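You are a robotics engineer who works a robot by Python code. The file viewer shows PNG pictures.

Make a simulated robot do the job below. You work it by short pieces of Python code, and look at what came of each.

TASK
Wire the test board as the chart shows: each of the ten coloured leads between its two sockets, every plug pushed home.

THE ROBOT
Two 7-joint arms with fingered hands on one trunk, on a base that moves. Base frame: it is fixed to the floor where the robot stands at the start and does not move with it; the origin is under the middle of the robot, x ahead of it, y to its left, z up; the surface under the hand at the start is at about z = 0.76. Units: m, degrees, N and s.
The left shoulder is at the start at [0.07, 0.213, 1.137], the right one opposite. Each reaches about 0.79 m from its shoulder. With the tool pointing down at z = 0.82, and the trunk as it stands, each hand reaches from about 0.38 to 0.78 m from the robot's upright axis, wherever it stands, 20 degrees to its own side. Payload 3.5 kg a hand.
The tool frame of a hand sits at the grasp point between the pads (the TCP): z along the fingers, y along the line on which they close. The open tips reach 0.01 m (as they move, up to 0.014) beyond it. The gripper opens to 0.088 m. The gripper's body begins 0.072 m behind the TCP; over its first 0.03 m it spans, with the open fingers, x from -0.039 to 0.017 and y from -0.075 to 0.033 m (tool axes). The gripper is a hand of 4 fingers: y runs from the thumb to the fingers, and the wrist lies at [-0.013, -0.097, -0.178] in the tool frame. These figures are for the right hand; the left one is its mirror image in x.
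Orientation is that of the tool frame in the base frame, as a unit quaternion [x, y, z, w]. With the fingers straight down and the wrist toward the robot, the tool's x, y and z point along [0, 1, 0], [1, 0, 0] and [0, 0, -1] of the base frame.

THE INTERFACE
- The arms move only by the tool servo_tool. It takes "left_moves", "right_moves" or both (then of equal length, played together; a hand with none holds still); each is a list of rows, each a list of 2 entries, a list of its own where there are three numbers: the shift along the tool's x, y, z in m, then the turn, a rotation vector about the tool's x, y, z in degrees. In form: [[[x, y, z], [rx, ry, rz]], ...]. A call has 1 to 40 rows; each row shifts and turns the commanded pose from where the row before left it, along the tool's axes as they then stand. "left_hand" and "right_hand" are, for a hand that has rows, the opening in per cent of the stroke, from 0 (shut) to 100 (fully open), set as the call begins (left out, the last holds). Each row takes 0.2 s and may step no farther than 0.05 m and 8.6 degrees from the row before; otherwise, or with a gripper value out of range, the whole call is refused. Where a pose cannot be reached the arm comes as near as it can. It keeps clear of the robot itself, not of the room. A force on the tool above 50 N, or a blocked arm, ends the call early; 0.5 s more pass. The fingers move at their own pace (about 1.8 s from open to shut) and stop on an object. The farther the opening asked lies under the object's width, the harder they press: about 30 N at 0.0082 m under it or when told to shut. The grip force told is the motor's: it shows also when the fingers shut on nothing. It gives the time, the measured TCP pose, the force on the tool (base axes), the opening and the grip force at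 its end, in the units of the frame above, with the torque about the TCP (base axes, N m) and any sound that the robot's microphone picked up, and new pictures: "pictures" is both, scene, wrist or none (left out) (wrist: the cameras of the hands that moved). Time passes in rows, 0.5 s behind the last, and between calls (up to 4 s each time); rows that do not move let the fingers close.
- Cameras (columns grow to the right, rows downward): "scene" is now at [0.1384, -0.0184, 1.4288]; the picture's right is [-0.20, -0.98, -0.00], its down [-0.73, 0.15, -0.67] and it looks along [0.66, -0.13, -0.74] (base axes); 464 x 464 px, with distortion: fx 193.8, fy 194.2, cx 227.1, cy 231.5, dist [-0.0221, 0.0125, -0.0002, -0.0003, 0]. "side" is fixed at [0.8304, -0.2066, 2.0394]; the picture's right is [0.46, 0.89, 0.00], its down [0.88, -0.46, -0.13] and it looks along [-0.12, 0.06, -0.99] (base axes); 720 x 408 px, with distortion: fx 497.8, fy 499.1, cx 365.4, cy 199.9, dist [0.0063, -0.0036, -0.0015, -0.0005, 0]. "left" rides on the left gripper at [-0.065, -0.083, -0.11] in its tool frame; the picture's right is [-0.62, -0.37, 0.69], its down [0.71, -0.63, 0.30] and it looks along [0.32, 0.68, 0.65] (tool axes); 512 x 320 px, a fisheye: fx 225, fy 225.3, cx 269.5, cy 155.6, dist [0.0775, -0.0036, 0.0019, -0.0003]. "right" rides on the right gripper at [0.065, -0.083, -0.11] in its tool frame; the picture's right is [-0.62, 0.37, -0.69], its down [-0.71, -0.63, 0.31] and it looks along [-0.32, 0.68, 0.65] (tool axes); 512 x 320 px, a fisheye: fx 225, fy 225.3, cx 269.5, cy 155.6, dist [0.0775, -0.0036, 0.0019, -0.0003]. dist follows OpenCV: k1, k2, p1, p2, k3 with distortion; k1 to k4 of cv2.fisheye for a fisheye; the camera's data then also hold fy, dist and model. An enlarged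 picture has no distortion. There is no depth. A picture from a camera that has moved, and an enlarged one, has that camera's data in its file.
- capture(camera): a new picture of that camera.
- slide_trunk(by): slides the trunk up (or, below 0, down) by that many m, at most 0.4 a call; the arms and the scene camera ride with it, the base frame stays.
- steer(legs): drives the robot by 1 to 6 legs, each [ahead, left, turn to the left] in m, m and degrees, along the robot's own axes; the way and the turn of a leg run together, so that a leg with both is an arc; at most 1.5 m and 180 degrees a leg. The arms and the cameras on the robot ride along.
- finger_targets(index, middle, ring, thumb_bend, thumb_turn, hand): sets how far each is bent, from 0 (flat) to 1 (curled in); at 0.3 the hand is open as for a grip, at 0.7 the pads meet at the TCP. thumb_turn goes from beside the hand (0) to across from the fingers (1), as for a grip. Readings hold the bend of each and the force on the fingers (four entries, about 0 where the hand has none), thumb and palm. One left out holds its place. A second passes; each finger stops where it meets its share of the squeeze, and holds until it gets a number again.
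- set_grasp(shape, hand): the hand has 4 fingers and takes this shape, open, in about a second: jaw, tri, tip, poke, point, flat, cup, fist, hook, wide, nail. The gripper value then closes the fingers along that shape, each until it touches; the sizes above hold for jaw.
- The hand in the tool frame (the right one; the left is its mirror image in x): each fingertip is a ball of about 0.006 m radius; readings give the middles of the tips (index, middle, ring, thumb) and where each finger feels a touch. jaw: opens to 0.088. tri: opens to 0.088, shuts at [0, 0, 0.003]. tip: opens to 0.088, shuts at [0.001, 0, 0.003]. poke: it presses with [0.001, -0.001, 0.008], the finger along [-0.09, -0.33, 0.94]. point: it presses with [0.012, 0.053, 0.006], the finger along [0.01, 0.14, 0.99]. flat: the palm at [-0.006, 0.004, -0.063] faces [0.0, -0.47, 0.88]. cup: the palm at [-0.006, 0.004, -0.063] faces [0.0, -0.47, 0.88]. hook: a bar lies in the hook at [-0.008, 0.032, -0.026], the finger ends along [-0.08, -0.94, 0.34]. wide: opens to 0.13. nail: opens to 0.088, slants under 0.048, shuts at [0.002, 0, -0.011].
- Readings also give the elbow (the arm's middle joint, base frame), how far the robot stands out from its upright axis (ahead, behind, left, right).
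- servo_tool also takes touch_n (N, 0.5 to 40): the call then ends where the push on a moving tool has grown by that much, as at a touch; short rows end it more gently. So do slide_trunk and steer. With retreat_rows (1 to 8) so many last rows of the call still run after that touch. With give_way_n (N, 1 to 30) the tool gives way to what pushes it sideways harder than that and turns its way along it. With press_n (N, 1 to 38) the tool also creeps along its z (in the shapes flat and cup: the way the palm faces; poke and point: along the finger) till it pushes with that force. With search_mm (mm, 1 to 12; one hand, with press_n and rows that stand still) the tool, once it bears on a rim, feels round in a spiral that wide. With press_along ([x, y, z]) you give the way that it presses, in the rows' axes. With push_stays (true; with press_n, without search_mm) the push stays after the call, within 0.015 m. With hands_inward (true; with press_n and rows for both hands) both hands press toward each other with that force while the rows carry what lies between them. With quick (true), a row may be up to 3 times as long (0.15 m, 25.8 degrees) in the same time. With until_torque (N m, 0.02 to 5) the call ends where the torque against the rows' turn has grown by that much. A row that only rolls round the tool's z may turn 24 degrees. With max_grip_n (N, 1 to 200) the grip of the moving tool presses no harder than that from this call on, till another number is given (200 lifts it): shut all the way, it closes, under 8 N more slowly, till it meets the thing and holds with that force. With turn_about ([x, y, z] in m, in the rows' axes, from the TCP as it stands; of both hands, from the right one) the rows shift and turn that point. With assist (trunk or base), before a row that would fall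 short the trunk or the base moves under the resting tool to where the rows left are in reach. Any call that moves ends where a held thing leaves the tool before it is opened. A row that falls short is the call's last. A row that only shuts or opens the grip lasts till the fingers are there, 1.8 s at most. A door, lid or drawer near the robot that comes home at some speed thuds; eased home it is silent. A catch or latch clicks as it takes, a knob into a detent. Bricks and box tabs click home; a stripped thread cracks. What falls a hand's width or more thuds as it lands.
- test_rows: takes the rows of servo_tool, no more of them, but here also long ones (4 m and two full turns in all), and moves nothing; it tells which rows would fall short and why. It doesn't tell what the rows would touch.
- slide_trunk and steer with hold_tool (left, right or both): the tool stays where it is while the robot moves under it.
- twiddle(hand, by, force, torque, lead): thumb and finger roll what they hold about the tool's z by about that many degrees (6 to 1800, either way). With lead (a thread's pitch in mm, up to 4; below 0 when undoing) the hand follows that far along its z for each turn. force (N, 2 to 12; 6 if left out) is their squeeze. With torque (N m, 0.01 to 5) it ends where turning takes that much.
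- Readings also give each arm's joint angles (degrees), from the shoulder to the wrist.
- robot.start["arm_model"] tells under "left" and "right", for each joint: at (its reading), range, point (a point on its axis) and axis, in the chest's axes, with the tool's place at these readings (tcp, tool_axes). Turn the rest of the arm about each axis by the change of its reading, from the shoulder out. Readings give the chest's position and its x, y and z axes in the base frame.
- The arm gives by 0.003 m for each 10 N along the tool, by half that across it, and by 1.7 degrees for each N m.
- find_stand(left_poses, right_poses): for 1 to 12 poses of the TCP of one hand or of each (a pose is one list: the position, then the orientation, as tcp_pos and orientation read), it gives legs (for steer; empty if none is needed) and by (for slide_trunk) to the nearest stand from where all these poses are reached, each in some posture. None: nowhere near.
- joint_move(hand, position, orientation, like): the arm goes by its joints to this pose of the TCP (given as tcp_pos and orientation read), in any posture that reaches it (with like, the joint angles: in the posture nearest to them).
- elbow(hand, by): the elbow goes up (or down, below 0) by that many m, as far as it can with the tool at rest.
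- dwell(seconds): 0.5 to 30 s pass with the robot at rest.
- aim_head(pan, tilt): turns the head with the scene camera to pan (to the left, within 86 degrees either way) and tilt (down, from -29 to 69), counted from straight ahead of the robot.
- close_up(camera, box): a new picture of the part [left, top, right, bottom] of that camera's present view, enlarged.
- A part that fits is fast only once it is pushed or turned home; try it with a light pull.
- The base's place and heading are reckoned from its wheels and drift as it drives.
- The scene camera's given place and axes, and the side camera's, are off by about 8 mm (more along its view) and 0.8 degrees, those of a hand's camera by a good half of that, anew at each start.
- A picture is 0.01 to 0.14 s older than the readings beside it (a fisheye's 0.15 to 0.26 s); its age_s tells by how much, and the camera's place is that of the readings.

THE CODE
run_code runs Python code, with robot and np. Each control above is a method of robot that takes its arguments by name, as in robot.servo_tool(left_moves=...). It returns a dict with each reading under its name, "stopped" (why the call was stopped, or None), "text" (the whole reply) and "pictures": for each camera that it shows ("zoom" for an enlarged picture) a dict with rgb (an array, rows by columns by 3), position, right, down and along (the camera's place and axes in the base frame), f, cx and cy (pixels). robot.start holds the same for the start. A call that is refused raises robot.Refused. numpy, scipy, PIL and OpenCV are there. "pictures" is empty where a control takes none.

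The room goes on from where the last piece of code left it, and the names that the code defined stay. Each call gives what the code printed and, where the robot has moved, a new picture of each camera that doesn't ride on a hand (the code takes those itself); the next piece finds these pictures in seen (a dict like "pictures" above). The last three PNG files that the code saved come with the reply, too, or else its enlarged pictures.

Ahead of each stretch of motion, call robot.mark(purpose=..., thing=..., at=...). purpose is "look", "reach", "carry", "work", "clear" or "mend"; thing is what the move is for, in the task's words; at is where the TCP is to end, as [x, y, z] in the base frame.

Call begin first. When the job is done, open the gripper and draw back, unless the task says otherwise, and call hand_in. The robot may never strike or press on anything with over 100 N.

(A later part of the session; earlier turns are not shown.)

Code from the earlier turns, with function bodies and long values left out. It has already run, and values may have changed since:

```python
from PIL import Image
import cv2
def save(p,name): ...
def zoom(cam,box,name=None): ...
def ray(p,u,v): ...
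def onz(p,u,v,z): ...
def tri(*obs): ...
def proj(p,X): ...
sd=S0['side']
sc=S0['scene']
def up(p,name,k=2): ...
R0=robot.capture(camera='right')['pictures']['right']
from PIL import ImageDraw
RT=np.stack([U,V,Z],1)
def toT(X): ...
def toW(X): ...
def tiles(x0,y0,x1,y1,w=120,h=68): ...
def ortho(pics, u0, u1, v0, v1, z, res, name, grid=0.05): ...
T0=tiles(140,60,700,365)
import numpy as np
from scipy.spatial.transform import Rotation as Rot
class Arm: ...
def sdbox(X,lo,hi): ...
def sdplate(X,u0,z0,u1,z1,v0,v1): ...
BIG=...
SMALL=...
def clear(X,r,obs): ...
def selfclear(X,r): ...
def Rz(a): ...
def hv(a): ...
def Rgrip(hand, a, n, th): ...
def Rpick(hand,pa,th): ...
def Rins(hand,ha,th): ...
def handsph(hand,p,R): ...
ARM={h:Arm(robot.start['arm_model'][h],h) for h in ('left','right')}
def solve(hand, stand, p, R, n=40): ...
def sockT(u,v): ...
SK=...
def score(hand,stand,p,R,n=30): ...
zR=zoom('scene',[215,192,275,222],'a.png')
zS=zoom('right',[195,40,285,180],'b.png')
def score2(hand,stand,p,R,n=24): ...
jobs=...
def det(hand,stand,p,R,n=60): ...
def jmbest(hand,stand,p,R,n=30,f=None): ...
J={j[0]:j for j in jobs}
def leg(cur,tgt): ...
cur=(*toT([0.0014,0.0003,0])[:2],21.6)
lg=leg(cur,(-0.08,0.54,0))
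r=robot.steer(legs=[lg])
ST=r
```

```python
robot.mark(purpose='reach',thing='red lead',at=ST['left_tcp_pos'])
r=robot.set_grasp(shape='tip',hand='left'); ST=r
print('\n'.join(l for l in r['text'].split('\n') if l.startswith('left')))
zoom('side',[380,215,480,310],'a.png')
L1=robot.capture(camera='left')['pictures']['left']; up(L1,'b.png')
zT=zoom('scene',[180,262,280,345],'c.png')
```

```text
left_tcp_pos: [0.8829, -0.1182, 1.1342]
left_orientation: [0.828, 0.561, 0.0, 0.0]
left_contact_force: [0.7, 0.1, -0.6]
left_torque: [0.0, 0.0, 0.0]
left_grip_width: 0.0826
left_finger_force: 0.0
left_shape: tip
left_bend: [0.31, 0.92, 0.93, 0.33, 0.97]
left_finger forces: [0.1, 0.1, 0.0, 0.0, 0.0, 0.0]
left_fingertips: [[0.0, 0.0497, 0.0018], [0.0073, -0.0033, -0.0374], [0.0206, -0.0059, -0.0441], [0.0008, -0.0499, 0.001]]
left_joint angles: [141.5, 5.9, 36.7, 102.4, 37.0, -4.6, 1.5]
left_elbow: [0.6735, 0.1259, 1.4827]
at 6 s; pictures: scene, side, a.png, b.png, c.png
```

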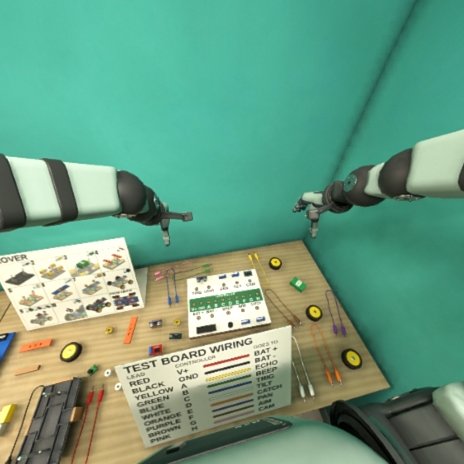

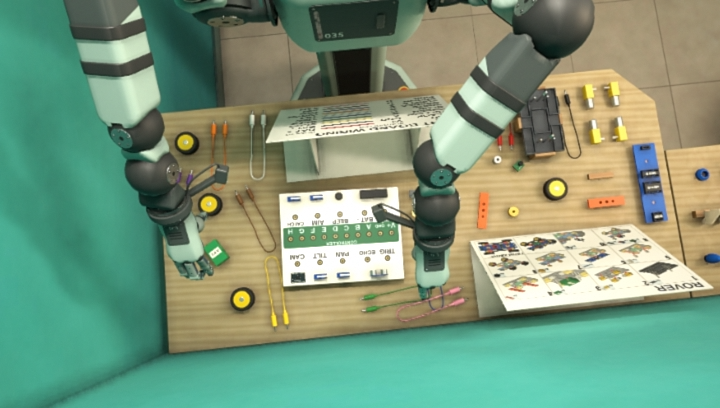

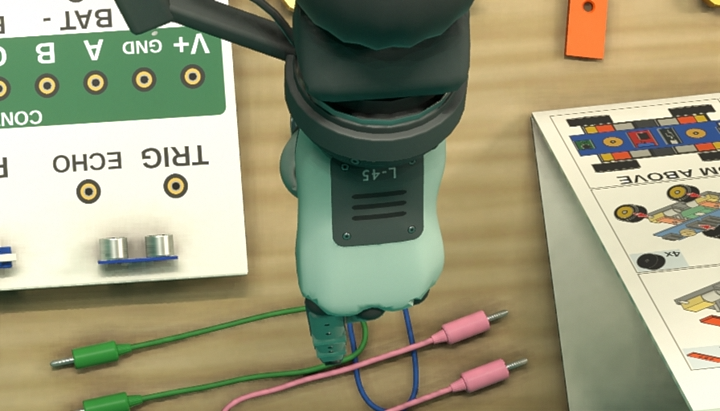

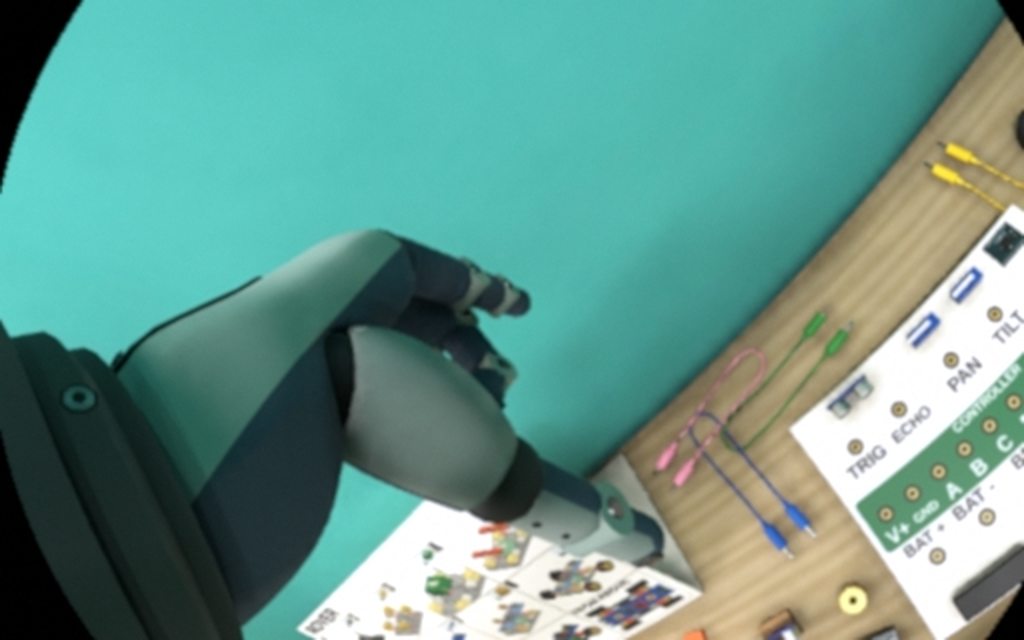

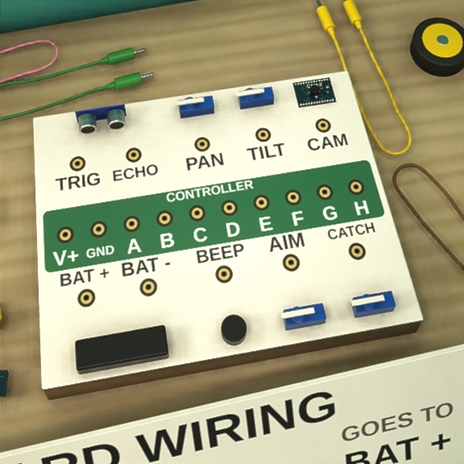

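```python
def pose(r,h):
    return np.array(r[h+'_tcp_pos']),Rot.from_quat(r[h+'_orientation']).as_matrix()
def draw(p,pts,name,k=2,col=(255,0,0),lab=None):
    im=Image.fromarray(p['rgb']); im=im.resize((im.width*k,im.height*k),Image.LANCZOS); d=ImageDraw.Draw(im)
    for i,q in enumerate(proj(p,pts)):
        x,y=(q+0.5)*k; d.line([(x-4,y),(x+4,y)],fill=col); d.line([(x,y-4),(x,y+4)],fill=col)
        if lab: d.text((x+4,y+2),str(lab[i]),fill=col)
    im.save(name)
p,R=pose(ST,'left'); tips=p+np.array(ST['left_fingertips'])@R.T
zU=zoom('scene',[130,190,207,267]); draw(zU,tips,'a.png')
zV=zoom('left',[190,110,280,215]); draw(zV,tips,'b.png')
zW=zoom('side',[400,260,470,315]); draw(zW,tips,'c.png')
```

```text
at 6 s; pictures: a.png, b.png, c.png
```

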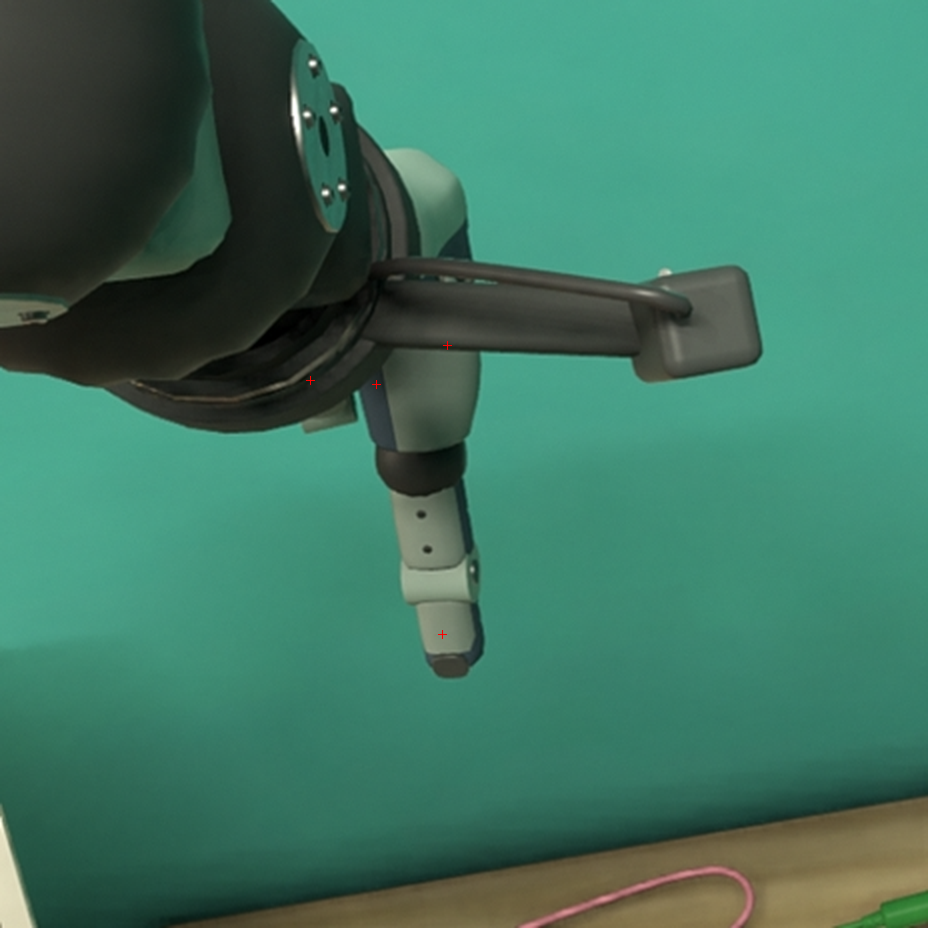

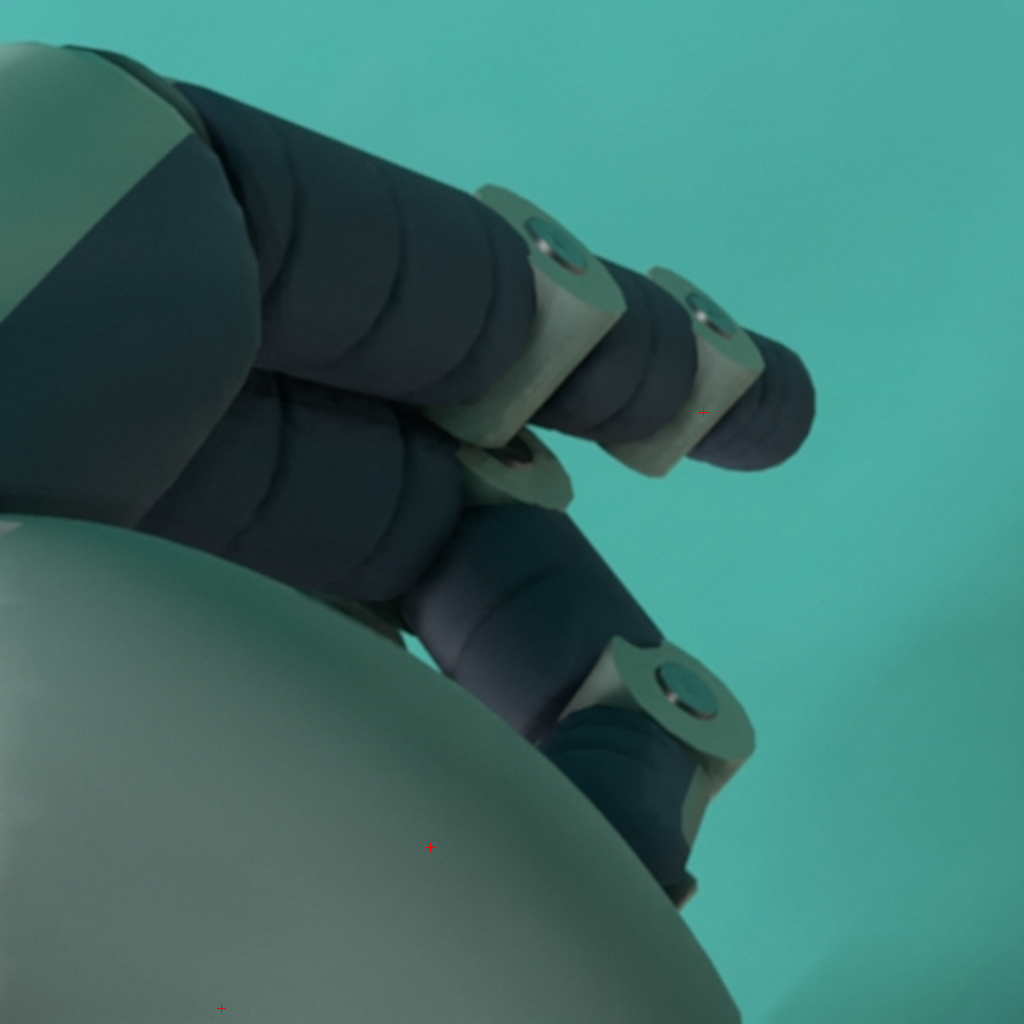

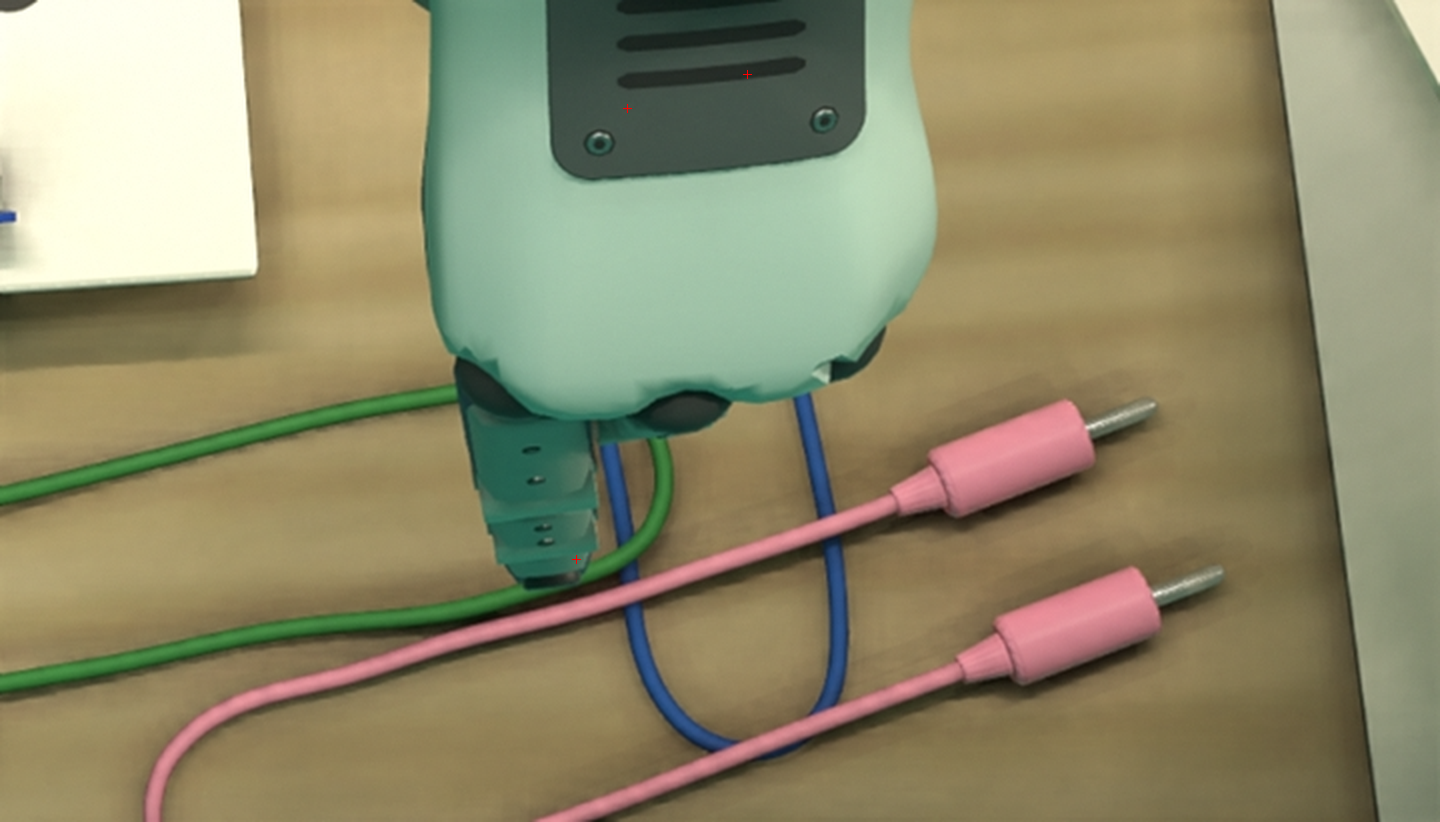

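```python
def rayTool(pic,r,h,u,v):
    p,R=pose(r,h); o,d=ray(pic,u,v); return (o-p)@R,d@R
def onplane(o,d,n,c): n=np.array(n,float); return o+d*(c-o@n)/(d@n)
print(zV['f'])
off=np.array([-45,10])
for nm,(u,v),x in (('iPIP',(555,243),-0.0115),('iDIP',(712,313),-0.0085),('mPIP',(510,450),0.000),('mDIP',(687,690),0.0005),('mDIPedge',(755,750),0.001),('itip',(748,402),0)):
    o,d=rayTool(zV,ST,'left',*((np.array([u,v])+off)/2)); print(nm,onplane(o,d,[1,0,0],x),onplane(o,d,[1,0,0],x+0.002),d)
off=np.array([-8,-6])
for nm,(u,v) in (('ringDIPcornerL',(303,430)),('ringDIPcornerR',(355,420)),('thumbtip',(450,640)),('thumbend',(450,677))):
    o,d=rayTool(zU,ST,'left',*((np.array([u,v])+off)/2)); print(nm,[onplane(o,d,[0,1,0],y) for y in (-0.05,-0.012,-0.005,0.005)])
```

```text
1047.3
iPIP [-0.0115  0.0382 -0.0313] [-0.0095  0.0427 -0.0284] [0.3559 0.7857 0.5059]
iDIP [-0.0085  0.045  -0.011 ] [-0.0065  0.0495 -0.0076] [0.3377 0.7464 0.5735]
mPIP [ 0.      0.028  -0.0304] [ 0.002   0.0314 -0.028 ] [0.4386 0.7324 0.5208]
mDIP [ 0.0005  0.0074 -0.0217] [ 0.0025  0.0101 -0.019 ] [0.4696 0.6333 0.6151]
mDIPedge [ 0.001   0.0038 -0.0167] [ 0.003   0.0063 -0.0139] [0.4694 0.6029 0.6451]
itip [0.     0.0497 0.0018] [0.002  0.0537 0.0052] [0.3583 0.7154 0.5999]
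ringDIPcornerL [array([ 0.0141, -0.05  , -0.0727]), array([ 0.0256, -0.012 , -0.0364]), array([ 0.0277, -0.005 , -0.0297]), array([ 0.0308,  0.005 , -0.0201])]
ringDIPcornerR [array([ 0.0032, -0.05  , -0.0734]), array([ 0.0137, -0.012 , -0.0372]), array([ 0.0156, -0.005 , -0.0305]), array([ 0.0183,  0.005 , -0.021 ])]
thumbtip [array([ 0.0007, -0.05  ,  0.0012]), array([ 0.0108, -0.012 ,  0.0452]), array([ 0.0127, -0.005 ,  0.0532]), array([0.0154, 0.005 , 0.0648])]
thumbend [array([ 0.0037, -0.05  ,  0.0146]), array([ 0.0142, -0.012 ,  0.0599]), array([ 0.0161, -0.005 ,  0.0682]), array([0.0189, 0.005 , 0.0801])]
at 6 s; pictures: none, as the robot has not moved
```

```python
src2=r'''
from scipy.optimize import least_squares
def axes(p): 
    u,_,vt=np.linalg.svd(np.stack([p['right'],p['down'],p['along']],1)); return u@vt
def rv(v): return Rot.from_rotvec(v).as_matrix()
class View:
    # one standstill of one camera; all its enlargements share one pose
    def __init__(s,cam,full=None,stand=None):
        s.cam=cam; s.full=full if full is not None else robot.capture(camera=cam)['pictures'][cam]
        s.stand=STAND if stand is None else stand; s.o=np.array(s.full['position'],float); s.B=axes(s.full); s.obs=[]; s.d=np.zeros(6); s.z=[]
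    def pose(s,cal=None,d=None):
        cal=CAL if cal is None else cal; d=s.d if d is None else d
        c=cal[s.cam]; o=s.o+s.B@c[:3]+d[:3]; B=rv(d[3:])@s.B@rv(c[3:])
        if s.cam!='side' and s.stand>0:
            o,B=odo2w(o,B,cal['st%d'%s.stand],s.stand)
        return o,B
    def fix(s,pic):
        o,B=s.pose(); M=B@s.B.T; q=dict(pic); q['position']=o
        for k in ('right','down','along'): q[k]=M@np.array(pic[k])
        return q
    def zoomat(s,X,half,k=None):
        f=s.fix(s.full); c=proj(f,X)[0]; H,W=f['rgb'].shape[:2]
        px=max(half/np.linalg.norm(np.array(X)-f['position'])*f['f'],8)
        bx=[int(np.clip(c[0]-px,0,W-4)),int(np.clip(c[1]-px,0,H-4)),int(np.clip(c[0]+px,4,W)),int(np.clip(c[1]+px,4,H))]
        z=zoom(s.cam,bx); s.z.append(z); return z
    def add(s,pic,name,u,v,sig=1.0):
        d=ray(pic,u,v)[1]; s.obs=[o for o in s.obs if o[0]!=name]+[(name,s.B.T@d,sig/pic['f'])]
def odo2w(o,B,c,st):
    M=rv([0,0,c[2]]); piv=PIV[st]; return M@(o-piv)+piv+np.array([c[0],c[1],0]),M@B
def w2odo(o,B=np.eye(3)):
    c=CAL['st%d'%STAND]; M=rv([0,0,c[2]]); piv=PIV[STAND]; return M.T@(o-piv-np.array([c[0],c[1],0]))+piv,M.T@B
def sockW(k,cal=None):
    b=(CAL if cal is None else cal)['board']; return np.array([b[0],b[1],b[2]])+Rz(np.degrees(b[3]))@(LAY[k]*(1+b[4]))
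_g=np.arange(-32,33)*0.0002; _r=np.hypot(*np.meshgrid(_g,_g))
TPL=cv2.GaussianBlur(np.where((_r>0.0021)&(_r<0.0043),1.,0.).astype(np.float32),(0,0),1.5); MSK=(_r<0.0063).astype(np.float32)
def findsock(pic,X,rad=0.008):
    n=int(rad/0.0002)+32; g=np.arange(-n,n+1)*0.0002; a,b=np.meshgrid(g,g)
    P=X+np.stack([a.ravel(),b.ravel(),0*a.ravel()],1)
    if (X-pic['position'])@pic['along']<0.03: return None
    H,W=pic['rgb'].shape[:2]; c=proj(pic,X)[0]
    if not(5<c[0]<W-5 and 5<c[1]<H-5): return None
    q=proj(pic,P).reshape(a.shape+(2,)).astype(np.float32)
    w=cv2.remap(pic['rgb'][...,0].astype(np.float32),q[...,0],q[...,1],cv2.INTER_LINEAR,borderValue=128)
    m=np.nan_to_num(cv2.matchTemplate(w,TPL,cv2.TM_CCOEFF_NORMED,mask=MSK),nan=0,posinf=0,neginf=0); m[m>1.01]=0
    j,i=np.unravel_index(m.argmax(),m.shape)
    if not(0<i<m.shape[1]-1 and 0<j<m.shape[0]-1): return None
    di=0.5*(m[j,i-1]-m[j,i+1])/(m[j,i-1]-2*m[j,i]+m[j,i+1]); dj=0.5*(m[j-1,i]-m[j+1,i])/(m[j-1,i]-2*m[j,i]+m[j+1,i])
    Y=X+np.array([(i+di+32-n)*0.0002,(j+dj+32-n)*0.0002,0])
    e=proj(pic,Y+0.007*np.array([[1,0,0],[-1,0,0],[0,1,0],[0,-1,0]]))
    if e.min()<1 or e[:,0].max()>W-2 or e[:,1].max()>H-2: return None
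    return Y,float(m[j,i])
def scan(v,pics,rad=0.008,thr=0.7,names=None,shift=np.zeros(3)):
    got={}
    for p in pics:
        f=v.fix(p)
        for k in (names or LAY):
            r=findsock(f,sockW(k)+shift,rad)
            if r and r[1]>thr and (k not in got or r[1]>got[k][1]): got[k]=(r[0],r[1]); v.add(p,k,*proj(f,r[0])[0],sig=0.6)
    return got
'''
open('cal.py','w').write(src2); exec(src2)
STAND=1; PIV={1:np.array([0.3379,0.011,0])}
CAL={k:np.zeros(6) for k in ('left','right','scene','side')}; CAL['st1']=np.zeros(3)
cen=toW(np.mean([SK[k] for k in ('V+','H')],0)); byaw=-21.6-2.15
LAY={k:Rz(-byaw)@(toW(v)-cen) for k,v in SK.items()}
CAL['board']=np.array([*cen,np.radians(byaw),0])
vside=View('side',sd,0); g=scan(vside,T0); print(len(g),np.mean([x[1] for x in g.values()]))
for k in LAY: print(k,(Rz(-byaw)@(g[k][0]-cen))[:2]*1000,round(g[k][1],2),end='; ')
vs1=View('scene'); print()
print(toT(onz(zT,65,234,0.8)),SK['V+'],toT(onz(zT,356,187,0.8)),SK['H'])
vl1=View('left',L1); print(toT(onz(L1,885/2,513/2,0.8)))
```

```text
20 0.9117286026477813
V+ [  0.1554 125.4744] 0.92; GND [ 0.1526 97.5106] 0.9; A [ 0.0626 69.4702] 0.91; B [ 0.0521 41.5687] 0.91; C [ 0.0325 13.6527] 0.92; D [  0.02   -14.1995] 0.9; E [  0.0085 -42.1664] 0.91; F [ -0.0058 -70.0259] 0.9; G [ -0.0283 -98.0129] 0.91; H [  -0.0442 -125.968 ] 0.91; BAT+ [-53.6832 111.4787] 0.93; BAT- [-53.7262  61.5139] 0.94; BEEP [-53.7807  -0.2947] 0.93; AIM [-53.8218 -56.1541] 0.93; CATCH [ -53.8605 -111.9924] 0.93; TRIG [ 62.0207 111.4378] 0.89; ECHO [62.0259 61.6891] 0.9; PAN [61.996  -0.1376] 0.9; TILT [ 61.9742 -56.0023] 0.9; CAM [  61.9647 -111.8882] 0.89; 
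[0.3684 0.5816 0.8   ] [0.3769 0.582  0.8   ] [0.3577 0.3254 0.8   ] [0.3675 0.331  0.8   ]
[0.3762 0.5824 0.8   ]
at 6 s; pictures: none, as the robot has not moved
```

```python
LAY={k:np.array([0,0.126-0.028*i,0]) for i,k in enumerate(['V+','GND','A','B','C','D','E','F','G','H'])}
for u,ks in ((-0.054,['BAT+','BAT-','BEEP','AIM','CATCH']),(0.062,['TRIG','ECHO','PAN','TILT','CAM'])):
    for k,v in zip(ks,(0.112,0.062,0,-0.056,-0.112)): LAY[k]=np.array([u,v,0])
src3=r'''
VIEWS=[]; LM={}; TOOLPTS=[]; ZP={}
def toolpt(v,r,pic,u,w,X,sig):
    p,R=pose(r,v.cam); TOOLPTS.append((v.cam,v.B.T@(p+R@np.array(X)-v.o),v.B.T@ray(pic,u,w)[1],sig))
def ba(verbose=True):
    keys=list(CAL); lm=list(LM)
    x0=np.concatenate([CAL[k] for k in keys]+[v.d for v in VIEWS]+[LM[k] for k in lm])
    def un(x):
        i=0; c={}
        for k in keys: c[k]=x[i:i+len(CAL[k])]; i+=len(CAL[k])
        ds=[x[i+6*j:i+6*j+6] for j in range(len(VIEWS))]; i+=6*len(VIEWS)
        return c,ds,{k:x[i+3*j:i+3*j+3] for j,k in enumerate(lm)}
    def res(x,rep=False):
        c,ds,L=un(x); out=[]; pts=dict(L); b=c['board']; Rb=Rz(np.degrees(b[3]))
        for k in LAY: pts[k]=b[:3]+Rb@(LAY[k]*(1+b[4]))
        for v,d in zip(VIEWS,ds):
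            o,B=v.pose(c,d)
            if v.obs:
                X=(np.array([pts[n] for n,_,_ in v.obs])-o)@B; X/=np.linalg.norm(X,axis=1)[:,None]
                e=(X-np.array([a for _,a,_ in v.obs]))/np.array([s for _,_,s in v.obs])[:,None]; out.append(e.ravel())
                if rep: print(v.cam,v.stand,len(v.obs),'rms %.2f'%np.sqrt((e**2).sum(1).mean()),'worst',v.obs[(e**2).sum(1).argmax()][0],'%.1f'%np.sqrt((e**2).sum(1).max()),d[:3]*1000,np.degrees(d[3:]))
            s=(1e-5,1e-5) if v.cam=='side' else (0.0008,0.002)
            out.append(d/np.repeat(s,3))
        for cam,X,dc,sg in TOOLPTS:
            Y=rv(c[cam][3:]).T@(X-c[cam][:3]); out.append((Y/np.linalg.norm(Y)-dc)*np.linalg.norm(Y)/sg)
        for k in ('left','right'): out.append(c[k]/np.array([.003,.003,.004,.006,.006,.006]))
        for k in ('scene','side'): out.append(c[k]/np.array([.005,.005,.008,.01,.01,.01]))
        for k in keys:
            if k.startswith('st'): out.append(c[k]/np.array([.01,.01,.02]))
        out.append([b[4]/0.0003,(b[2]-ZBP[0])/ZBP[1]])
        for k,(dz,sg) in ZP.items(): out.append([(L[k][2]-b[2]-dz)/sg])
        return np.concatenate(out)
    s=least_squares(res,x0,x_scale=0.001,loss='soft_l1',f_scale=3,max_nfev=30)
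    c,ds,L=un(s.x); CAL.update({k:v.copy() for k,v in c.items()}); LM.update({k:v.copy() for k,v in L.items()})
    for v,d in zip(VIEWS,ds): v.d=d.copy()
    if verbose:
        res(s.x,True); sd_=un(np.sqrt(np.diag(np.linalg.inv(s.jac.T@s.jac))))[0]
        for k in keys: print(k,np.round(CAL[k]*1000,1),'+-',np.round(sd_[k]*1000,1))
'''
open('ba.py','w').write(src3); exec(src3); ZBP=(0.80,0.01)
vs1.zoomat(sockW('A'),0.13); vs1.zoomat(sockW('F'),0.13)
print(len(scan(vs1,vs1.z,0.008,shift=np.array([-0.009,0.001,0]))))
for k in ('GND','B','E'): vl1.zoomat(sockW(k),0.09)
print(len(scan(vl1,vl1.z)))
vr1=View('right'); up(vr1.full,'a.png')
for k in ('GND','B','E','G'): 
    try: vr1.zoomat(sockW(k),0.09)
    except Exception as e: print(e)
print(len(scan(vr1,vr1.z,0.01)))
vr0=View('right',R0,0); print(scan(vr0,[zS],0.012))
vs0=View('scene',sc,0); print(scan(vs0,[zR],0.02,names=['TRIG','ECHO','PAN']))
VIEWS[:]=[vside,vs1,vl1,vr1,vr0,vs0]
toolpt(vl1,ST,zV,374,201,ST['left_fingertips'][0],0.0008)
ba()
```

```text
20
13
19
{'TRIG': (array([ 0.8409, -0.15  ,  0.8   ]), 0.8936253190040588), 'ECHO': (array([ 0.8209, -0.1955,  0.8   ]), 0.89089035987854), 'PAN': (array([ 0.7961, -0.2519,  0.8   ]), 0.8949017524719238), 'TILT': (array([ 0.7736, -0.3029,  0.8   ]), 0.9062817096710205), 'CAM': (array([ 0.7512, -0.3539,  0.8   ]), 0.8904716968536377)}
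{'TRIG': (array([ 0.841 , -0.1585,  0.8   ]), 0.875430703163147), 'ECHO': (array([ 0.8203, -0.205 ,  0.8   ]), 0.808230459690094)}
side 0 20 rms 0.35 worst PAN 0.6 [ 0. -0.  0.] [-0. -0.  0.]
scene 1 20 rms 0.20 worst BEEP 0.4 [ 0.1305  0.0126 -0.0929] [-0.0017 -0.0041  0.0049]
left 1 13 rms 0.13 worst A 0.2 [ 0.0045 -0.0176  0.0592] [-0.0121  0.0001  0.0037]
right 1 19 rms 0.15 worst H 0.2 [-0.1108 -0.014  -0.1736] [-0.013   0.0186  0.0042]
right 0 5 rms 0.14 worst TRIG 0.2 [-0.0255  0.0098  0.173 ] [ 0.0113 -0.0268  0.    ]
scene 0 2 rms 0.03 worst TRIG 0.0 [ 0.0011  0.0187 -0.0037] [0.0036 0.001  0.0053]
left [-3.4  0.7 -1.1 -0.2 -1.6 -1.9] +- [1.2 1.1 2.8 4.5 5.  4.2]
right [-0.3  1.6 -1.7  1.4  2.2 -0.5] +- [2.1 2.2 2.7 3.8 3.5 3.4]
scene [-4.1 -0.4 16.9  1.2 -4.4 -2.1] +- [3.3 3.1 2.7 3.6 4.  3.7]
side [-0.3 -0.  -3.7 -2.9  0.6 -0.5] +- [4.4 4.5 2.  4.  3.8 5.5]
st1 [ 3.8 -3.  -2.6] +- [2.1 3.  4.8]
board [ 739.7 -227.5  800.2 -414.4    0. ] +- [2.7 2.4 1.8 5.5 0.3]
at 6 s; pictures: a.png
```

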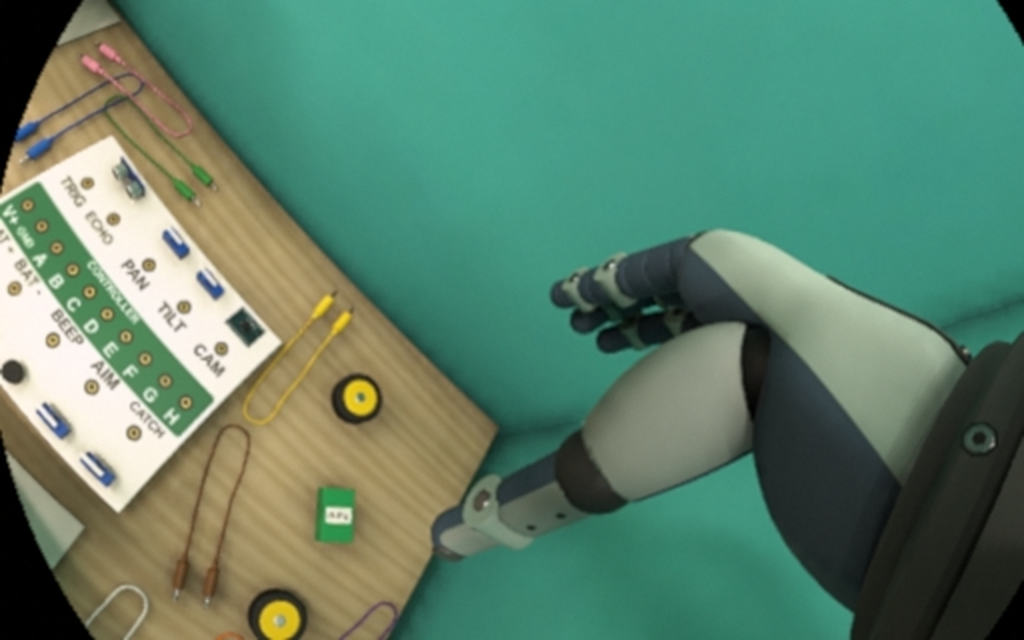

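```python
src4=r'''
from scipy.interpolate import PchipInterpolator
HS=np.array([[0.010,0.022,-0.07,0.011],[0.006,0.028,-0.05,0.009],[0.003,0.028,-0.03,0.009],[0.001,0.022,-0.012,0.007],
 [0,-0.035,-0.09,0.017],[0,-0.038,-0.065,0.014],[0,-0.034,-0.042,0.010],[0,-0.026,-0.018,0.008],
 [-0.008,0.008,-0.021,0.007],[-0.008,0.028,-0.03,0.009],[-0.022,0.004,-0.028,0.007],[-0.022,0.024,-0.036,0.009],[-0.026,0.018,-0.07,0.012],[-0.01,-0.012,-0.09,0.028],
 [-0.013,-0.05,-0.115,0.034],[-0.013,-0.066,-0.137,0.038],[-0.013,-0.097,-0.178,0.038],[0.069,-0.091,-0.118,0.019],[0.04,-0.07,-0.118,0.011]])
def poseT(r,h):
    p,R=odo2w(*pose(r,h),CAL['st%d'%STAND],STAND); return toT(p),RT.T@R
def odoT(p): return [round(float(x),4) for x in w2odo(toW(p))[0]]
def standT(r):
    x,y,a=r['robot x, y, heading']; p,R=odo2w(np.array([x,y,0]),Rz(a),CAL['st%d'%STAND],STAND); p=toT(p); R=RT.T@R
    return (p[0],p[1],np.degrees(np.arctan2(R[1,0],R[0,0])),r['chest position'][2])
def sockT(k): return toT(sockW(k))
def spline(wps,vmax=0.035,wmax=7.5,ease=2.0,nmin=1):
    P=np.array([w[0] for w in wps],float); Q=Rot.from_matrix(np.array([w[1] for w in wps])).as_quat()
    for i in range(1,len(Q)):
        if Q[i]@Q[i-1]<0: Q[i]=-Q[i]
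    def cost(P,Q):
        r=Rot.from_quat(Q); return np.hypot(np.linalg.norm(np.diff(P,axis=0),axis=1)/vmax,np.degrees((r[:-1].inv()*r[1:]).magnitude())/wmax)+1e-6
    t=np.r_[0,np.cumsum(cost(P,Q))]; tt=np.linspace(0,t[-1],600)
    fp=PchipInterpolator(t,P); fq=PchipInterpolator(t,Q); PP=fp(tt); QQ=fq(tt); QQ/=np.linalg.norm(QQ,axis=1)[:,None]
    s=np.r_[0,np.cumsum(cost(PP,QQ))]; n=max(int(np.ceil(s[-1]+ease)),nmin)
    k=np.arange(n)+0.5; w=np.minimum(1,np.minimum(k,n-k)/max(ease,1e-6)); u=np.cumsum(w)/w.sum()*s[-1]
    ti=np.interp(u,s,tt); return [(fp(a),Rot.from_quat(fq(a)).as_matrix()) for a in ti]
def torows(p,R,poses):
    rows=[]
    for p2,R2 in poses:
        rows.append([[float(x) for x in R.T@(p2-p)],[float(x) for x in Rot.from_matrix(R.T@R2).as_rotvec(degrees=True)]]); p,R=p2,R2
    return rows
def sim(h,poses,q,st,gain=0.0,skip=('table',)):
    a=ARM[h]; Rs=Rz(st[2]); c=np.array([st[0],st[1],st[3]]); q=np.radians(np.array(q,float))[None]; out=[]
    for p,R in poses:
        q,e=a.ik((p-c)@Rs,Rs.T@R,q,it=25,margin=0.03)
        if gain:
            for _ in range(2):
                pp,RR,P,A=a.fk(q); nv=np.linalg.svd(a.jac(pp,P,A)[0])[2][-1]
                g=1/(a.hi-q[0]+0.05)**2-1/(q[0]-a.lo+0.05)**2
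                q,e=a.ik((p-c)@Rs,Rs.T@R,q-np.clip(gain*(g@nv),-0.04,0.04)*nv,it=8,margin=0.03)
        P=a.fk(q)[2]; X,r=a.armsph(P); cl,w=clear(X@Rs.T+c,r,{**BIG,**SMALL})
        Xh,rh=handsph(h,p,R); ch,wh=clear(Xh,rh,{k:f for k,f in {**BIG,**SMALL}.items() if k not in skip})
        out.append(dict(q=np.degrees(q[0]),e=e[0],cl=cl[0],w=w[0],ch=float(ch),wh=str(wh),el=P[0,3]@Rs.T+c,p=p,cs=selfclear(X,r)[0]))
    return out
def show(o,every=3):
    for i,x in enumerate(o):
        if i%every==0 or i==len(o)-1 or x['e']>0.003: print('%2d'%i,np.round(x['p'],3),np.round(x['q']).astype(int),'err %.3f arm %.3f %s hand %.3f %s self %.2f el'%(x['e'],x['cl'],x['w'],x['ch'],x['wh'],x['cs']),np.round(x['el'],2))
def plan(h,wps,every=4,gain=0.02,**kw):
    p,R=poseT(ST,h); ps=spline([(p,R)]+list(wps),**kw); rows=torows(p,R,ps)
    if every:
        show(sim(h,ps,ST[h+'_joint angles'],standT(ST),gain),every)
        if len(rows)<=40: print(len(rows),'rows:',robot.test_rows(**{h+'_moves':rows})['text'].split('\n')[0])
        else: print(len(rows),'rows: more than one call')
    return rows
def rep(h,r=None):
    r=r or ST; p,R=poseT(r,h)
    print(h,'stop:',r['stopped'],'T',p,'F',RT.T@np.array(r[h+'_contact_force']),'w',r[h+'_grip_width'],'grip',r[h+'_finger_force'],'q',np.round(r[h+'_joint angles']).astype(int),'el',np.round(toT(r[h+'_elbow']),2),'zc',r['chest position'][2])
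    ex=[k for k in r if k not in robot.start and k!='text']
    if ex: print('   ',{k:r[k] for k in ex})
def run(h,rows,grip=None,**kw):
    global ST
    for i in range(0,len(rows),40):
        a={h+'_moves':rows[i:i+40]}
        if grip is not None and i==0: a[h+'_hand']=grip
        ST=robot.servo_tool(**a,**kw)
        if ST['stopped']: break
    rep(h); return ST
def mark(purpose,thing,p): robot.mark(purpose=purpose,thing=thing,at=odoT(p))
'''
open('mot.py','w').write(src4); exec(src4)
TH=47
print(standT(ST),poseT(ST,'left')[0])
Rr=Rpick('left',-3,TH); pr=np.array([0.163,0.891,0.766+0.05])
p0,R0_=poseT(ST,'left')
def slerp(Ra,Rb,t): return Ra@rv(t*Rot.from_matrix(Ra.T@Rb).as_rotvec())
rows=plan('left',[(np.array([0.33,0.86,1.08]),slerp(R0_,Rr,0.45)),(np.array([0.19,0.895,0.92]),slerp(R0_,Rr,0.9)),(pr,Rr)],every=2)
```

```text
(np.float64(-0.08046335883506829), np.float64(0.5286663985264629), np.float64(-0.2474998587297722), 1.2663) [0.4739 0.6078 1.1342]
 0 [0.471 0.615 1.134] [140   8  37 103  38  -3   0] err 0.000 arm 0.228 wallB hand 0.132 wallB self 0.05 el [0.19 0.77 1.48]
 2 [0.453 0.665 1.132] [143  18  37 112  42   4   2] err 0.000 arm 0.233 chart hand 0.151 wallB self 0.07 el [0.18 0.81 1.48]
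 4 [0.43  0.719 1.127] [146  29  34 122  45  12   4] err 0.000 arm 0.233 chart hand 0.161 rover self 0.10 el [0.16 0.87 1.47]
 6 [0.405 0.771 1.118] [149  40  31 129  49  19   5] err 0.000 arm 0.233 chart hand 0.167 rover self 0.13 el [0.13 0.92 1.45]
 8 [0.377 0.817 1.105] [152  54  28 136  55  28   7] err 0.000 arm 0.213 chart hand 0.179 rover self 0.16 el [0.1  0.97 1.42]
10 [0.344 0.852 1.088] [116  79  74 142  82  37  10] err 0.001 arm 0.190 chart hand 0.170 chart self 0.18 el [0.07 1.03 1.3 ]
11 [0.326 0.862 1.078] [ 95  84  94 142  82  38   9] err 0.014 arm 0.185 chart hand 0.157 chart self 0.19 el [0.05 1.03 1.27]
12 [0.307 0.869 1.065] [ 41  87 145 142  80  41   9] err 0.027 arm 0.175 chart hand 0.143 chart self 0.20 el [0.03 1.04 1.26]
13 [0.29  0.875 1.051] [ 86  94  91 142  67  44   4] err 0.037 arm 0.164 chart hand 0.129 chart self 0.20 el [-0.    1.04  1.27]
14 [0.273 0.88  1.035] [156 123  35 142  82  50 -11] err 0.044 arm 0.149 chart hand 0.116 chart self 0.17 el [-0.05  1.    1.12]
15 [0.256 0.885 1.018] [159 145  45 142  82  55 -35] err 0.053 arm 0.144 chart hand 0.103 chart self 0.13 el [-0.08  0.93  1.04]
16 [0.24  0.888 1.   ] [155 145  40 142  82  60 -24] err 0.050 arm 0.123 chart hand 0.087 chart self 0.13 el [-0.09  0.93  1.05]
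17 [0.225 0.891 0.98 ] [ 125  145    7  142  -36   47 -104] err 0.039 arm 0.106 chart hand 0.072 chart self 0.12 el [-0.19  0.91  1.1 ]
18 [0.21  0.893 0.958] [ 126  145   -4  142  -54   43 -113] err 0.027 arm 0.101 chart hand 0.058 chart self 0.11 el [-0.19  0.91  1.1 ]
19 [0.197 0.895 0.934] [ 127  145  -12  142  -65   41 -117] err 0.011 arm 0.099 chart hand 0.048 chart self 0.09 el [-0.19  0.91  1.09]
20 [0.185 0.895 0.908] [ 130  143  -20  140  -74   40 -115] err 0.000 arm 0.095 chart hand 0.044 chart self 0.08 el [-0.18  0.91  1.09]
22 [0.169 0.893 0.848] [134 142 -30 126 -76  34 -99] err 0.000 arm 0.074 chart hand 0.036 chassis self 0.07 el [-0.17  0.91  1.08]
24 [0.163 0.891 0.816] [139 141 -37 117 -78  34 -91] err 0.000 arm 0.061 chart hand 0.008 chassis self 0.07 el [-0.15  0.91  1.07]
25 rows: left hand would fall short: row 12, 13, 14, 15, 16, 17, 18, 19, 21 (row 12: joint 4 at its end (1 is at the shoulder); short by 0.02 m and 4.0 degrees; another posture of the arm reaches the last pose; with assist the robot looks for a place from which the rows are in reach)
at 6 s; pictures: scene, side
```

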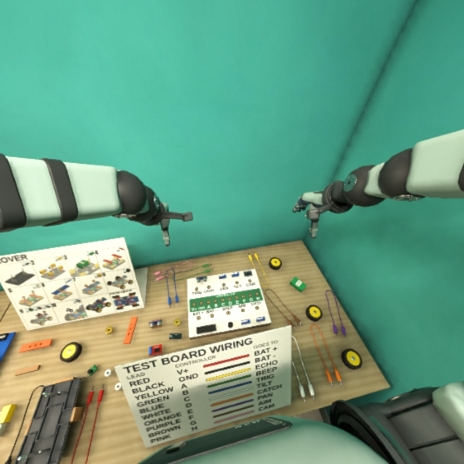

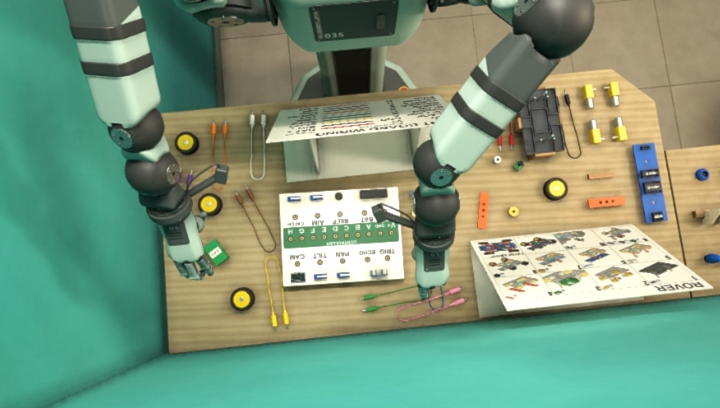

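```python
src5=r'''
def iks(h,p,R,st=None,n=80,q0=None,top=6,pr=True):
    st=st or standT(ST); s=solve(h,st,p,R,n)
    if s is None:
        if pr: print('no IK')
        return []
    q=np.degrees(s['q']); sc_=np.minimum(s['jm'],25)+400*np.minimum(s['cl'],0.06)+400*np.minimum(s['cs'],0.02)
    if q0 is not None: sc_=sc_-0.08*np.linalg.norm(q-np.array(q0),axis=1)
    out=[]
    for i in np.argsort(-sc_):
        if all(np.linalg.norm(q[i]-o)>35 for o in out):
            out.append(q[i])
            if pr: print('  ik',np.round(q[i]).astype(int),'jm %.0f cl %.3f %s self %.2f'%(s['jm'][i],s['cl'][i],s['w'][i],s['cs'][i]),np.round(s['el'][i],2))
            if len(out)>=top: break
    return out
def jpath(h,qa,qb,pa,Ra,pb,Rb,st=None,N=9,marg=0.04,via=None,zmin=None,wc=3.0,init=None,obs=None):
    # smooth joint path between two tool poses; returns tool poses (table frame)
    st=st or standT(ST); a=ARM[h]; Rs=Rz(st[2]); c=np.array([st[0],st[1],st[3]]); qa=np.radians(qa); qb=np.radians(qb)
    obs=obs or {**BIG,**SMALL}; t=np.linspace(0,1,N+1)[:,None]; Q0=qa*(1-t)+qb*t
    if init is not None: Q0=Q0+np.radians(init)*np.sin(np.pi*t)
    def geo(Q):
        p,R,P,A=a.fk(Q); p=p@Rs.T+c; R=Rs@R; X,r=a.armsph(P); cs=selfclear(X,r); Xh,rh=handsph(h,p,R)
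        ca=clear(X@Rs.T+c,r,obs)[0]; ch=clear(np.concatenate([Xh,p[:,None]],1),np.r_[rh,0.012],obs)[0]
        return p,R,ca,ch,np.minimum(cs,selfclear((Xh-c)@Rs,rh))
    e0=geo(np.array([qa,qb])); mh=np.minimum(marg,np.minimum(e0[3][0]+0.25*t[:,0],e0[3][1]+0.25*(1-t[:,0])))
    def resb(Xs):
        m=len(Xs); Q=np.concatenate([np.tile(qa,(m,1,1)),Xs.reshape(m,N,7)],1)
        p,R,ca,ch,cs=geo(Q.reshape(-1,7)); p=p.reshape(m,-1,3); R=R.reshape(m,-1,3,3); ca,ch,cs=[x.reshape(m,-1) for x in (ca,ch,cs)]
        o=[np.diff(Q,axis=1)*0.7,np.diff(Q,2,axis=1),wc*np.diff(p,axis=1),2*wc*np.diff(p,2,axis=1),0.4*np.diff(R,axis=1),
           30*np.minimum(ca-marg-0.02,0),30*np.minimum(ch-mh,0),20*np.minimum(cs-0.02,0),
           2*np.minimum(Q[:,1:]-a.lo-0.25,0),2*np.minimum(a.hi-Q[:,1:]-0.25,0),100*(p[:,-1]-pb),15*(R[:,-1]-Rb)]
        if via is not None:
            for k,pv in via: o.append(20*(p[:,k]-pv))
        if zmin is not None: o.append(30*np.minimum(p[:,1:-1,2]-zmin,0))
        return np.concatenate([x.reshape(m,-1) for x in o],1)
    def jac(x):
        F=resb(np.vstack([x,x+1e-5*np.eye(len(x))])); return ((F[1:]-F[0])/1e-5).T
    s=least_squares(lambda x:resb(x[None])[0],Q0[1:].ravel(),jac,max_nfev=60)
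    Q=np.vstack([qa,s.x.reshape(N,7)]); p,R,ca,ch,cs=geo(Q)
    da=pa-p[0]; db=pb-p[-1]; ra=Rot.from_matrix(Ra@R[0].T).as_rotvec(); rb=Rot.from_matrix(Rb@R[-1].T).as_rotvec()
    W=[(p[i]+da*(1-t[i])+db*t[i],rv(ra*(1-t[i])+rb*t[i])@R[i]) for i in range(1,N)]+[(pb,Rb)]
    print('jpath cost %.2f arm %.3f hand %.3f self %.3f'%(s.cost,ca.min(),ch.min(),cs.min()),'end q',np.round(np.degrees(Q[-1])).astype(int))
    return W,np.degrees(Q)
def jto(h,p,R,qb=None,**kw):
    qa=ST[h+'_joint angles']; pa,Ra=poseT(ST,h)
    if qb is None: qb=iks(h,p,R,q0=qa,pr=False)[0]
    return jpath(h,qa,qb,pa,Ra,p,R,**kw)
'''
open('jp.py','w').write(src5); exec(src5)
qs=iks('left',pr,Rr,q0=ST['left_joint angles'])
W,Q=jto('left',pr,Rr,qs[0]); print(np.round(Q))
rows=plan('left',W,every=2)
print('black'); 
for zc in (1.2,1.16):
    iks('left',np.array([0.072,1.085,0.766]),Rpick('left',185,TH),st=(*standT(ST)[:3],zc),top=2)
```

```text
ik [ 66  42  13 122   1 103  61] jm 12 cl 0.061 chart self 0.11 [0.18 0.93 1.15]
  ik [ 59  52  32 121  28 104  72] jm 11 cl 0.060 chart self 0.11 [0.14 0.96 1.15]
  ik [ 66  25  -6 121 -41 105  44] jm 10 cl 0.061 chart self 0.10 [0.22 0.87 1.13]
  ik [ 45  58  54 120  51 106  81] jm 9 cl 0.049 chart self 0.11 [0.1  0.98 1.13]
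  ik [139 142 -36 118 -77  34 -91] jm 5 cl 0.061 chart self 0.07 [-0.15  0.91  1.07]
  ik [-40  40 142 117 -79  34 -90] jm 5 cl 0.061 chart self 0.07 [-0.15  0.92  1.07]
jpath cost 0.52 arm 0.058 hand 0.008 self 0.040 end q [ 68  37   7 122 -11 103  56]
[[142.   6.  37. 102.  37.  -5.   2.]
 [139.  10.  29. 111.  33.   6.   8.]
 [136.  15.  21. 117.  29.  17.  15.]
 [132.  19.  12. 122.  25.  29.  21.]
 [127.  23.   5. 125.  20.  41.  28.]
 [120.  27.  -2. 127.  15.  54.  34.]
 [111.  30.  -6. 129.   9.  66.  40.]
 [ 99.  33.  -6. 129.   3.  80.  46.]
 [ 85.  35.  -1. 127.  -4.  93.  51.]
 [ 68.  37.   7. 122. -11. 103.  56.]]
 0 [0.473 0.613 1.129] [140   8  37 102  38  -3   1] err 0.000 arm 0.226 wallB hand 0.130 wallB self 0.04 el [0.2  0.76 1.48]
 2 [0.465 0.652 1.095] [136  14  36 108  40   5   3] err 0.000 arm 0.233 chart hand 0.138 wallB self 0.06 el [0.2  0.8  1.46]
 4 [0.452 0.694 1.058] [133  21  33 113  40  14   7] err 0.000 arm 0.228 chart hand 0.117 rover self 0.08 el [0.21 0.83 1.44]
 6 [0.436 0.735 1.024] [130  27  30 118  40  23  11] err 0.000 arm 0.187 chart hand 0.098 rover self 0.10 el [0.21 0.86 1.42]
 8 [0.417 0.774 0.993] [127  34  26 121  38  33  15] err 0.000 arm 0.145 chart hand 0.094 rover self 0.12 el [0.21 0.89 1.4 ]
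10 [0.393 0.812 0.963] [123  40  21 124  36  42  17] err 0.000 arm 0.109 chart hand 0.087 rover self 0.13 el [0.2  0.92 1.37]
12 [0.364 0.846 0.936] [120  47  17 126  31  52  19] err 0.000 arm 0.079 chart hand 0.079 chart self 0.15 el [0.18 0.95 1.35]
14 [0.331 0.875 0.91 ] [116  54  11 128  19  61  14] err 0.000 arm 0.062 chart hand 0.062 chart self 0.16 el [0.16 0.98 1.32]
16 [0.29  0.891 0.885] [108  47  -4 128 -14  71   8] err 0.000 arm 0.058 chart hand 0.059 chart self 0.15 el [0.19 0.96 1.3 ]
18 [0.247 0.895 0.861] [ 91  26 -16 128 -38  85  24] err 0.000 arm 0.058 chart hand 0.045 chassis self 0.12 el [0.25 0.88 1.24]
20 [0.203 0.893 0.838] [ 78  24 -12 126 -37  96  39] err 0.000 arm 0.059 chart hand 0.029 chassis self 0.11 el [0.24 0.87 1.19]
22 [0.168 0.891 0.819] [ 68  28  -4 122 -33 104  47] err 0.000 arm 0.061 chart hand 0.010 chassis self 0.11 el [0.22 0.88 1.14]
23 [0.163 0.891 0.816] [ 67  29  -1 121 -30 104  49] err 0.000 arm 0.061 chart hand 0.008 chassis self 0.11 el [0.21 0.89 1.14]
24 rows: every row is in reach
black
  ik [  53   57   23   27    1  -97 -135] jm 18 cl 0.064 motors self 0.17 [0.11 0.98 1.08]
  ik [  42   58   35   18  -22 -103 -114] jm 12 cl 0.064 motors self 0.16 [0.08 0.98 1.06]
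  ik [  76   60    2   45    5  -92 -139] jm 23 cl 0.064 motors self 0.17 [0.13 1.   1.1 ]
  ik [  72   63    5   42  -24  -93 -114] jm 22 cl 0.064 motors self 0.18 [0.11 1.   1.09]
at 6 s; pictures: scene, side
```

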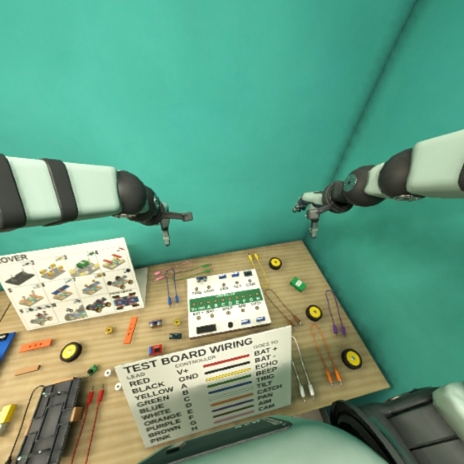

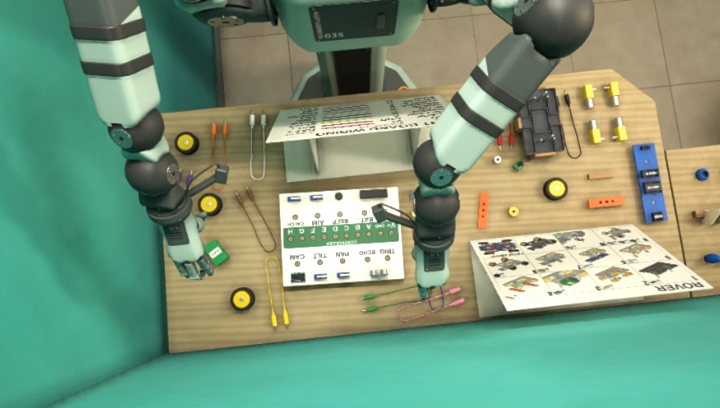

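```python
mark('reach','red lead',pr)
run('left',rows,grip=24)
print(ST['left_fingertips'],ST['left_bend'])
vl2=View('left'); up(vl2.full,'a.png')
zz=vl2.zoomat(toW([0.165,0.9,0.775]),0.05); up(zz,'b.png')
p,R=poseT(ST,'left'); print(np.degrees(Rot.from_matrix(Rr.T@R).as_rotvec()))
```

```text
left stop: None T [0.1602 0.8888 0.8155] F [-0.2596  0.1123  0.2   ] w 0.0198 grip 0.1 q [ 67  30   0 122 -27 105  50] el [0.2  0.89 1.14] zc 1.2661
    {"left joints allow a turn about the tool's z of": [20.0, -30.0]}
[[-0.0003, 0.0161, 0.0044], [0.0069, -0.0031, -0.0409], [0.0209, -0.0057, -0.0453], [-0.0005, -0.0177, 0.0036]] [0.6, 0.93, 0.95, 0.61, 1.0]
[-0.0581  0.1649  0.2675]
at 12 s; pictures: scene, side, a.png, b.png
```

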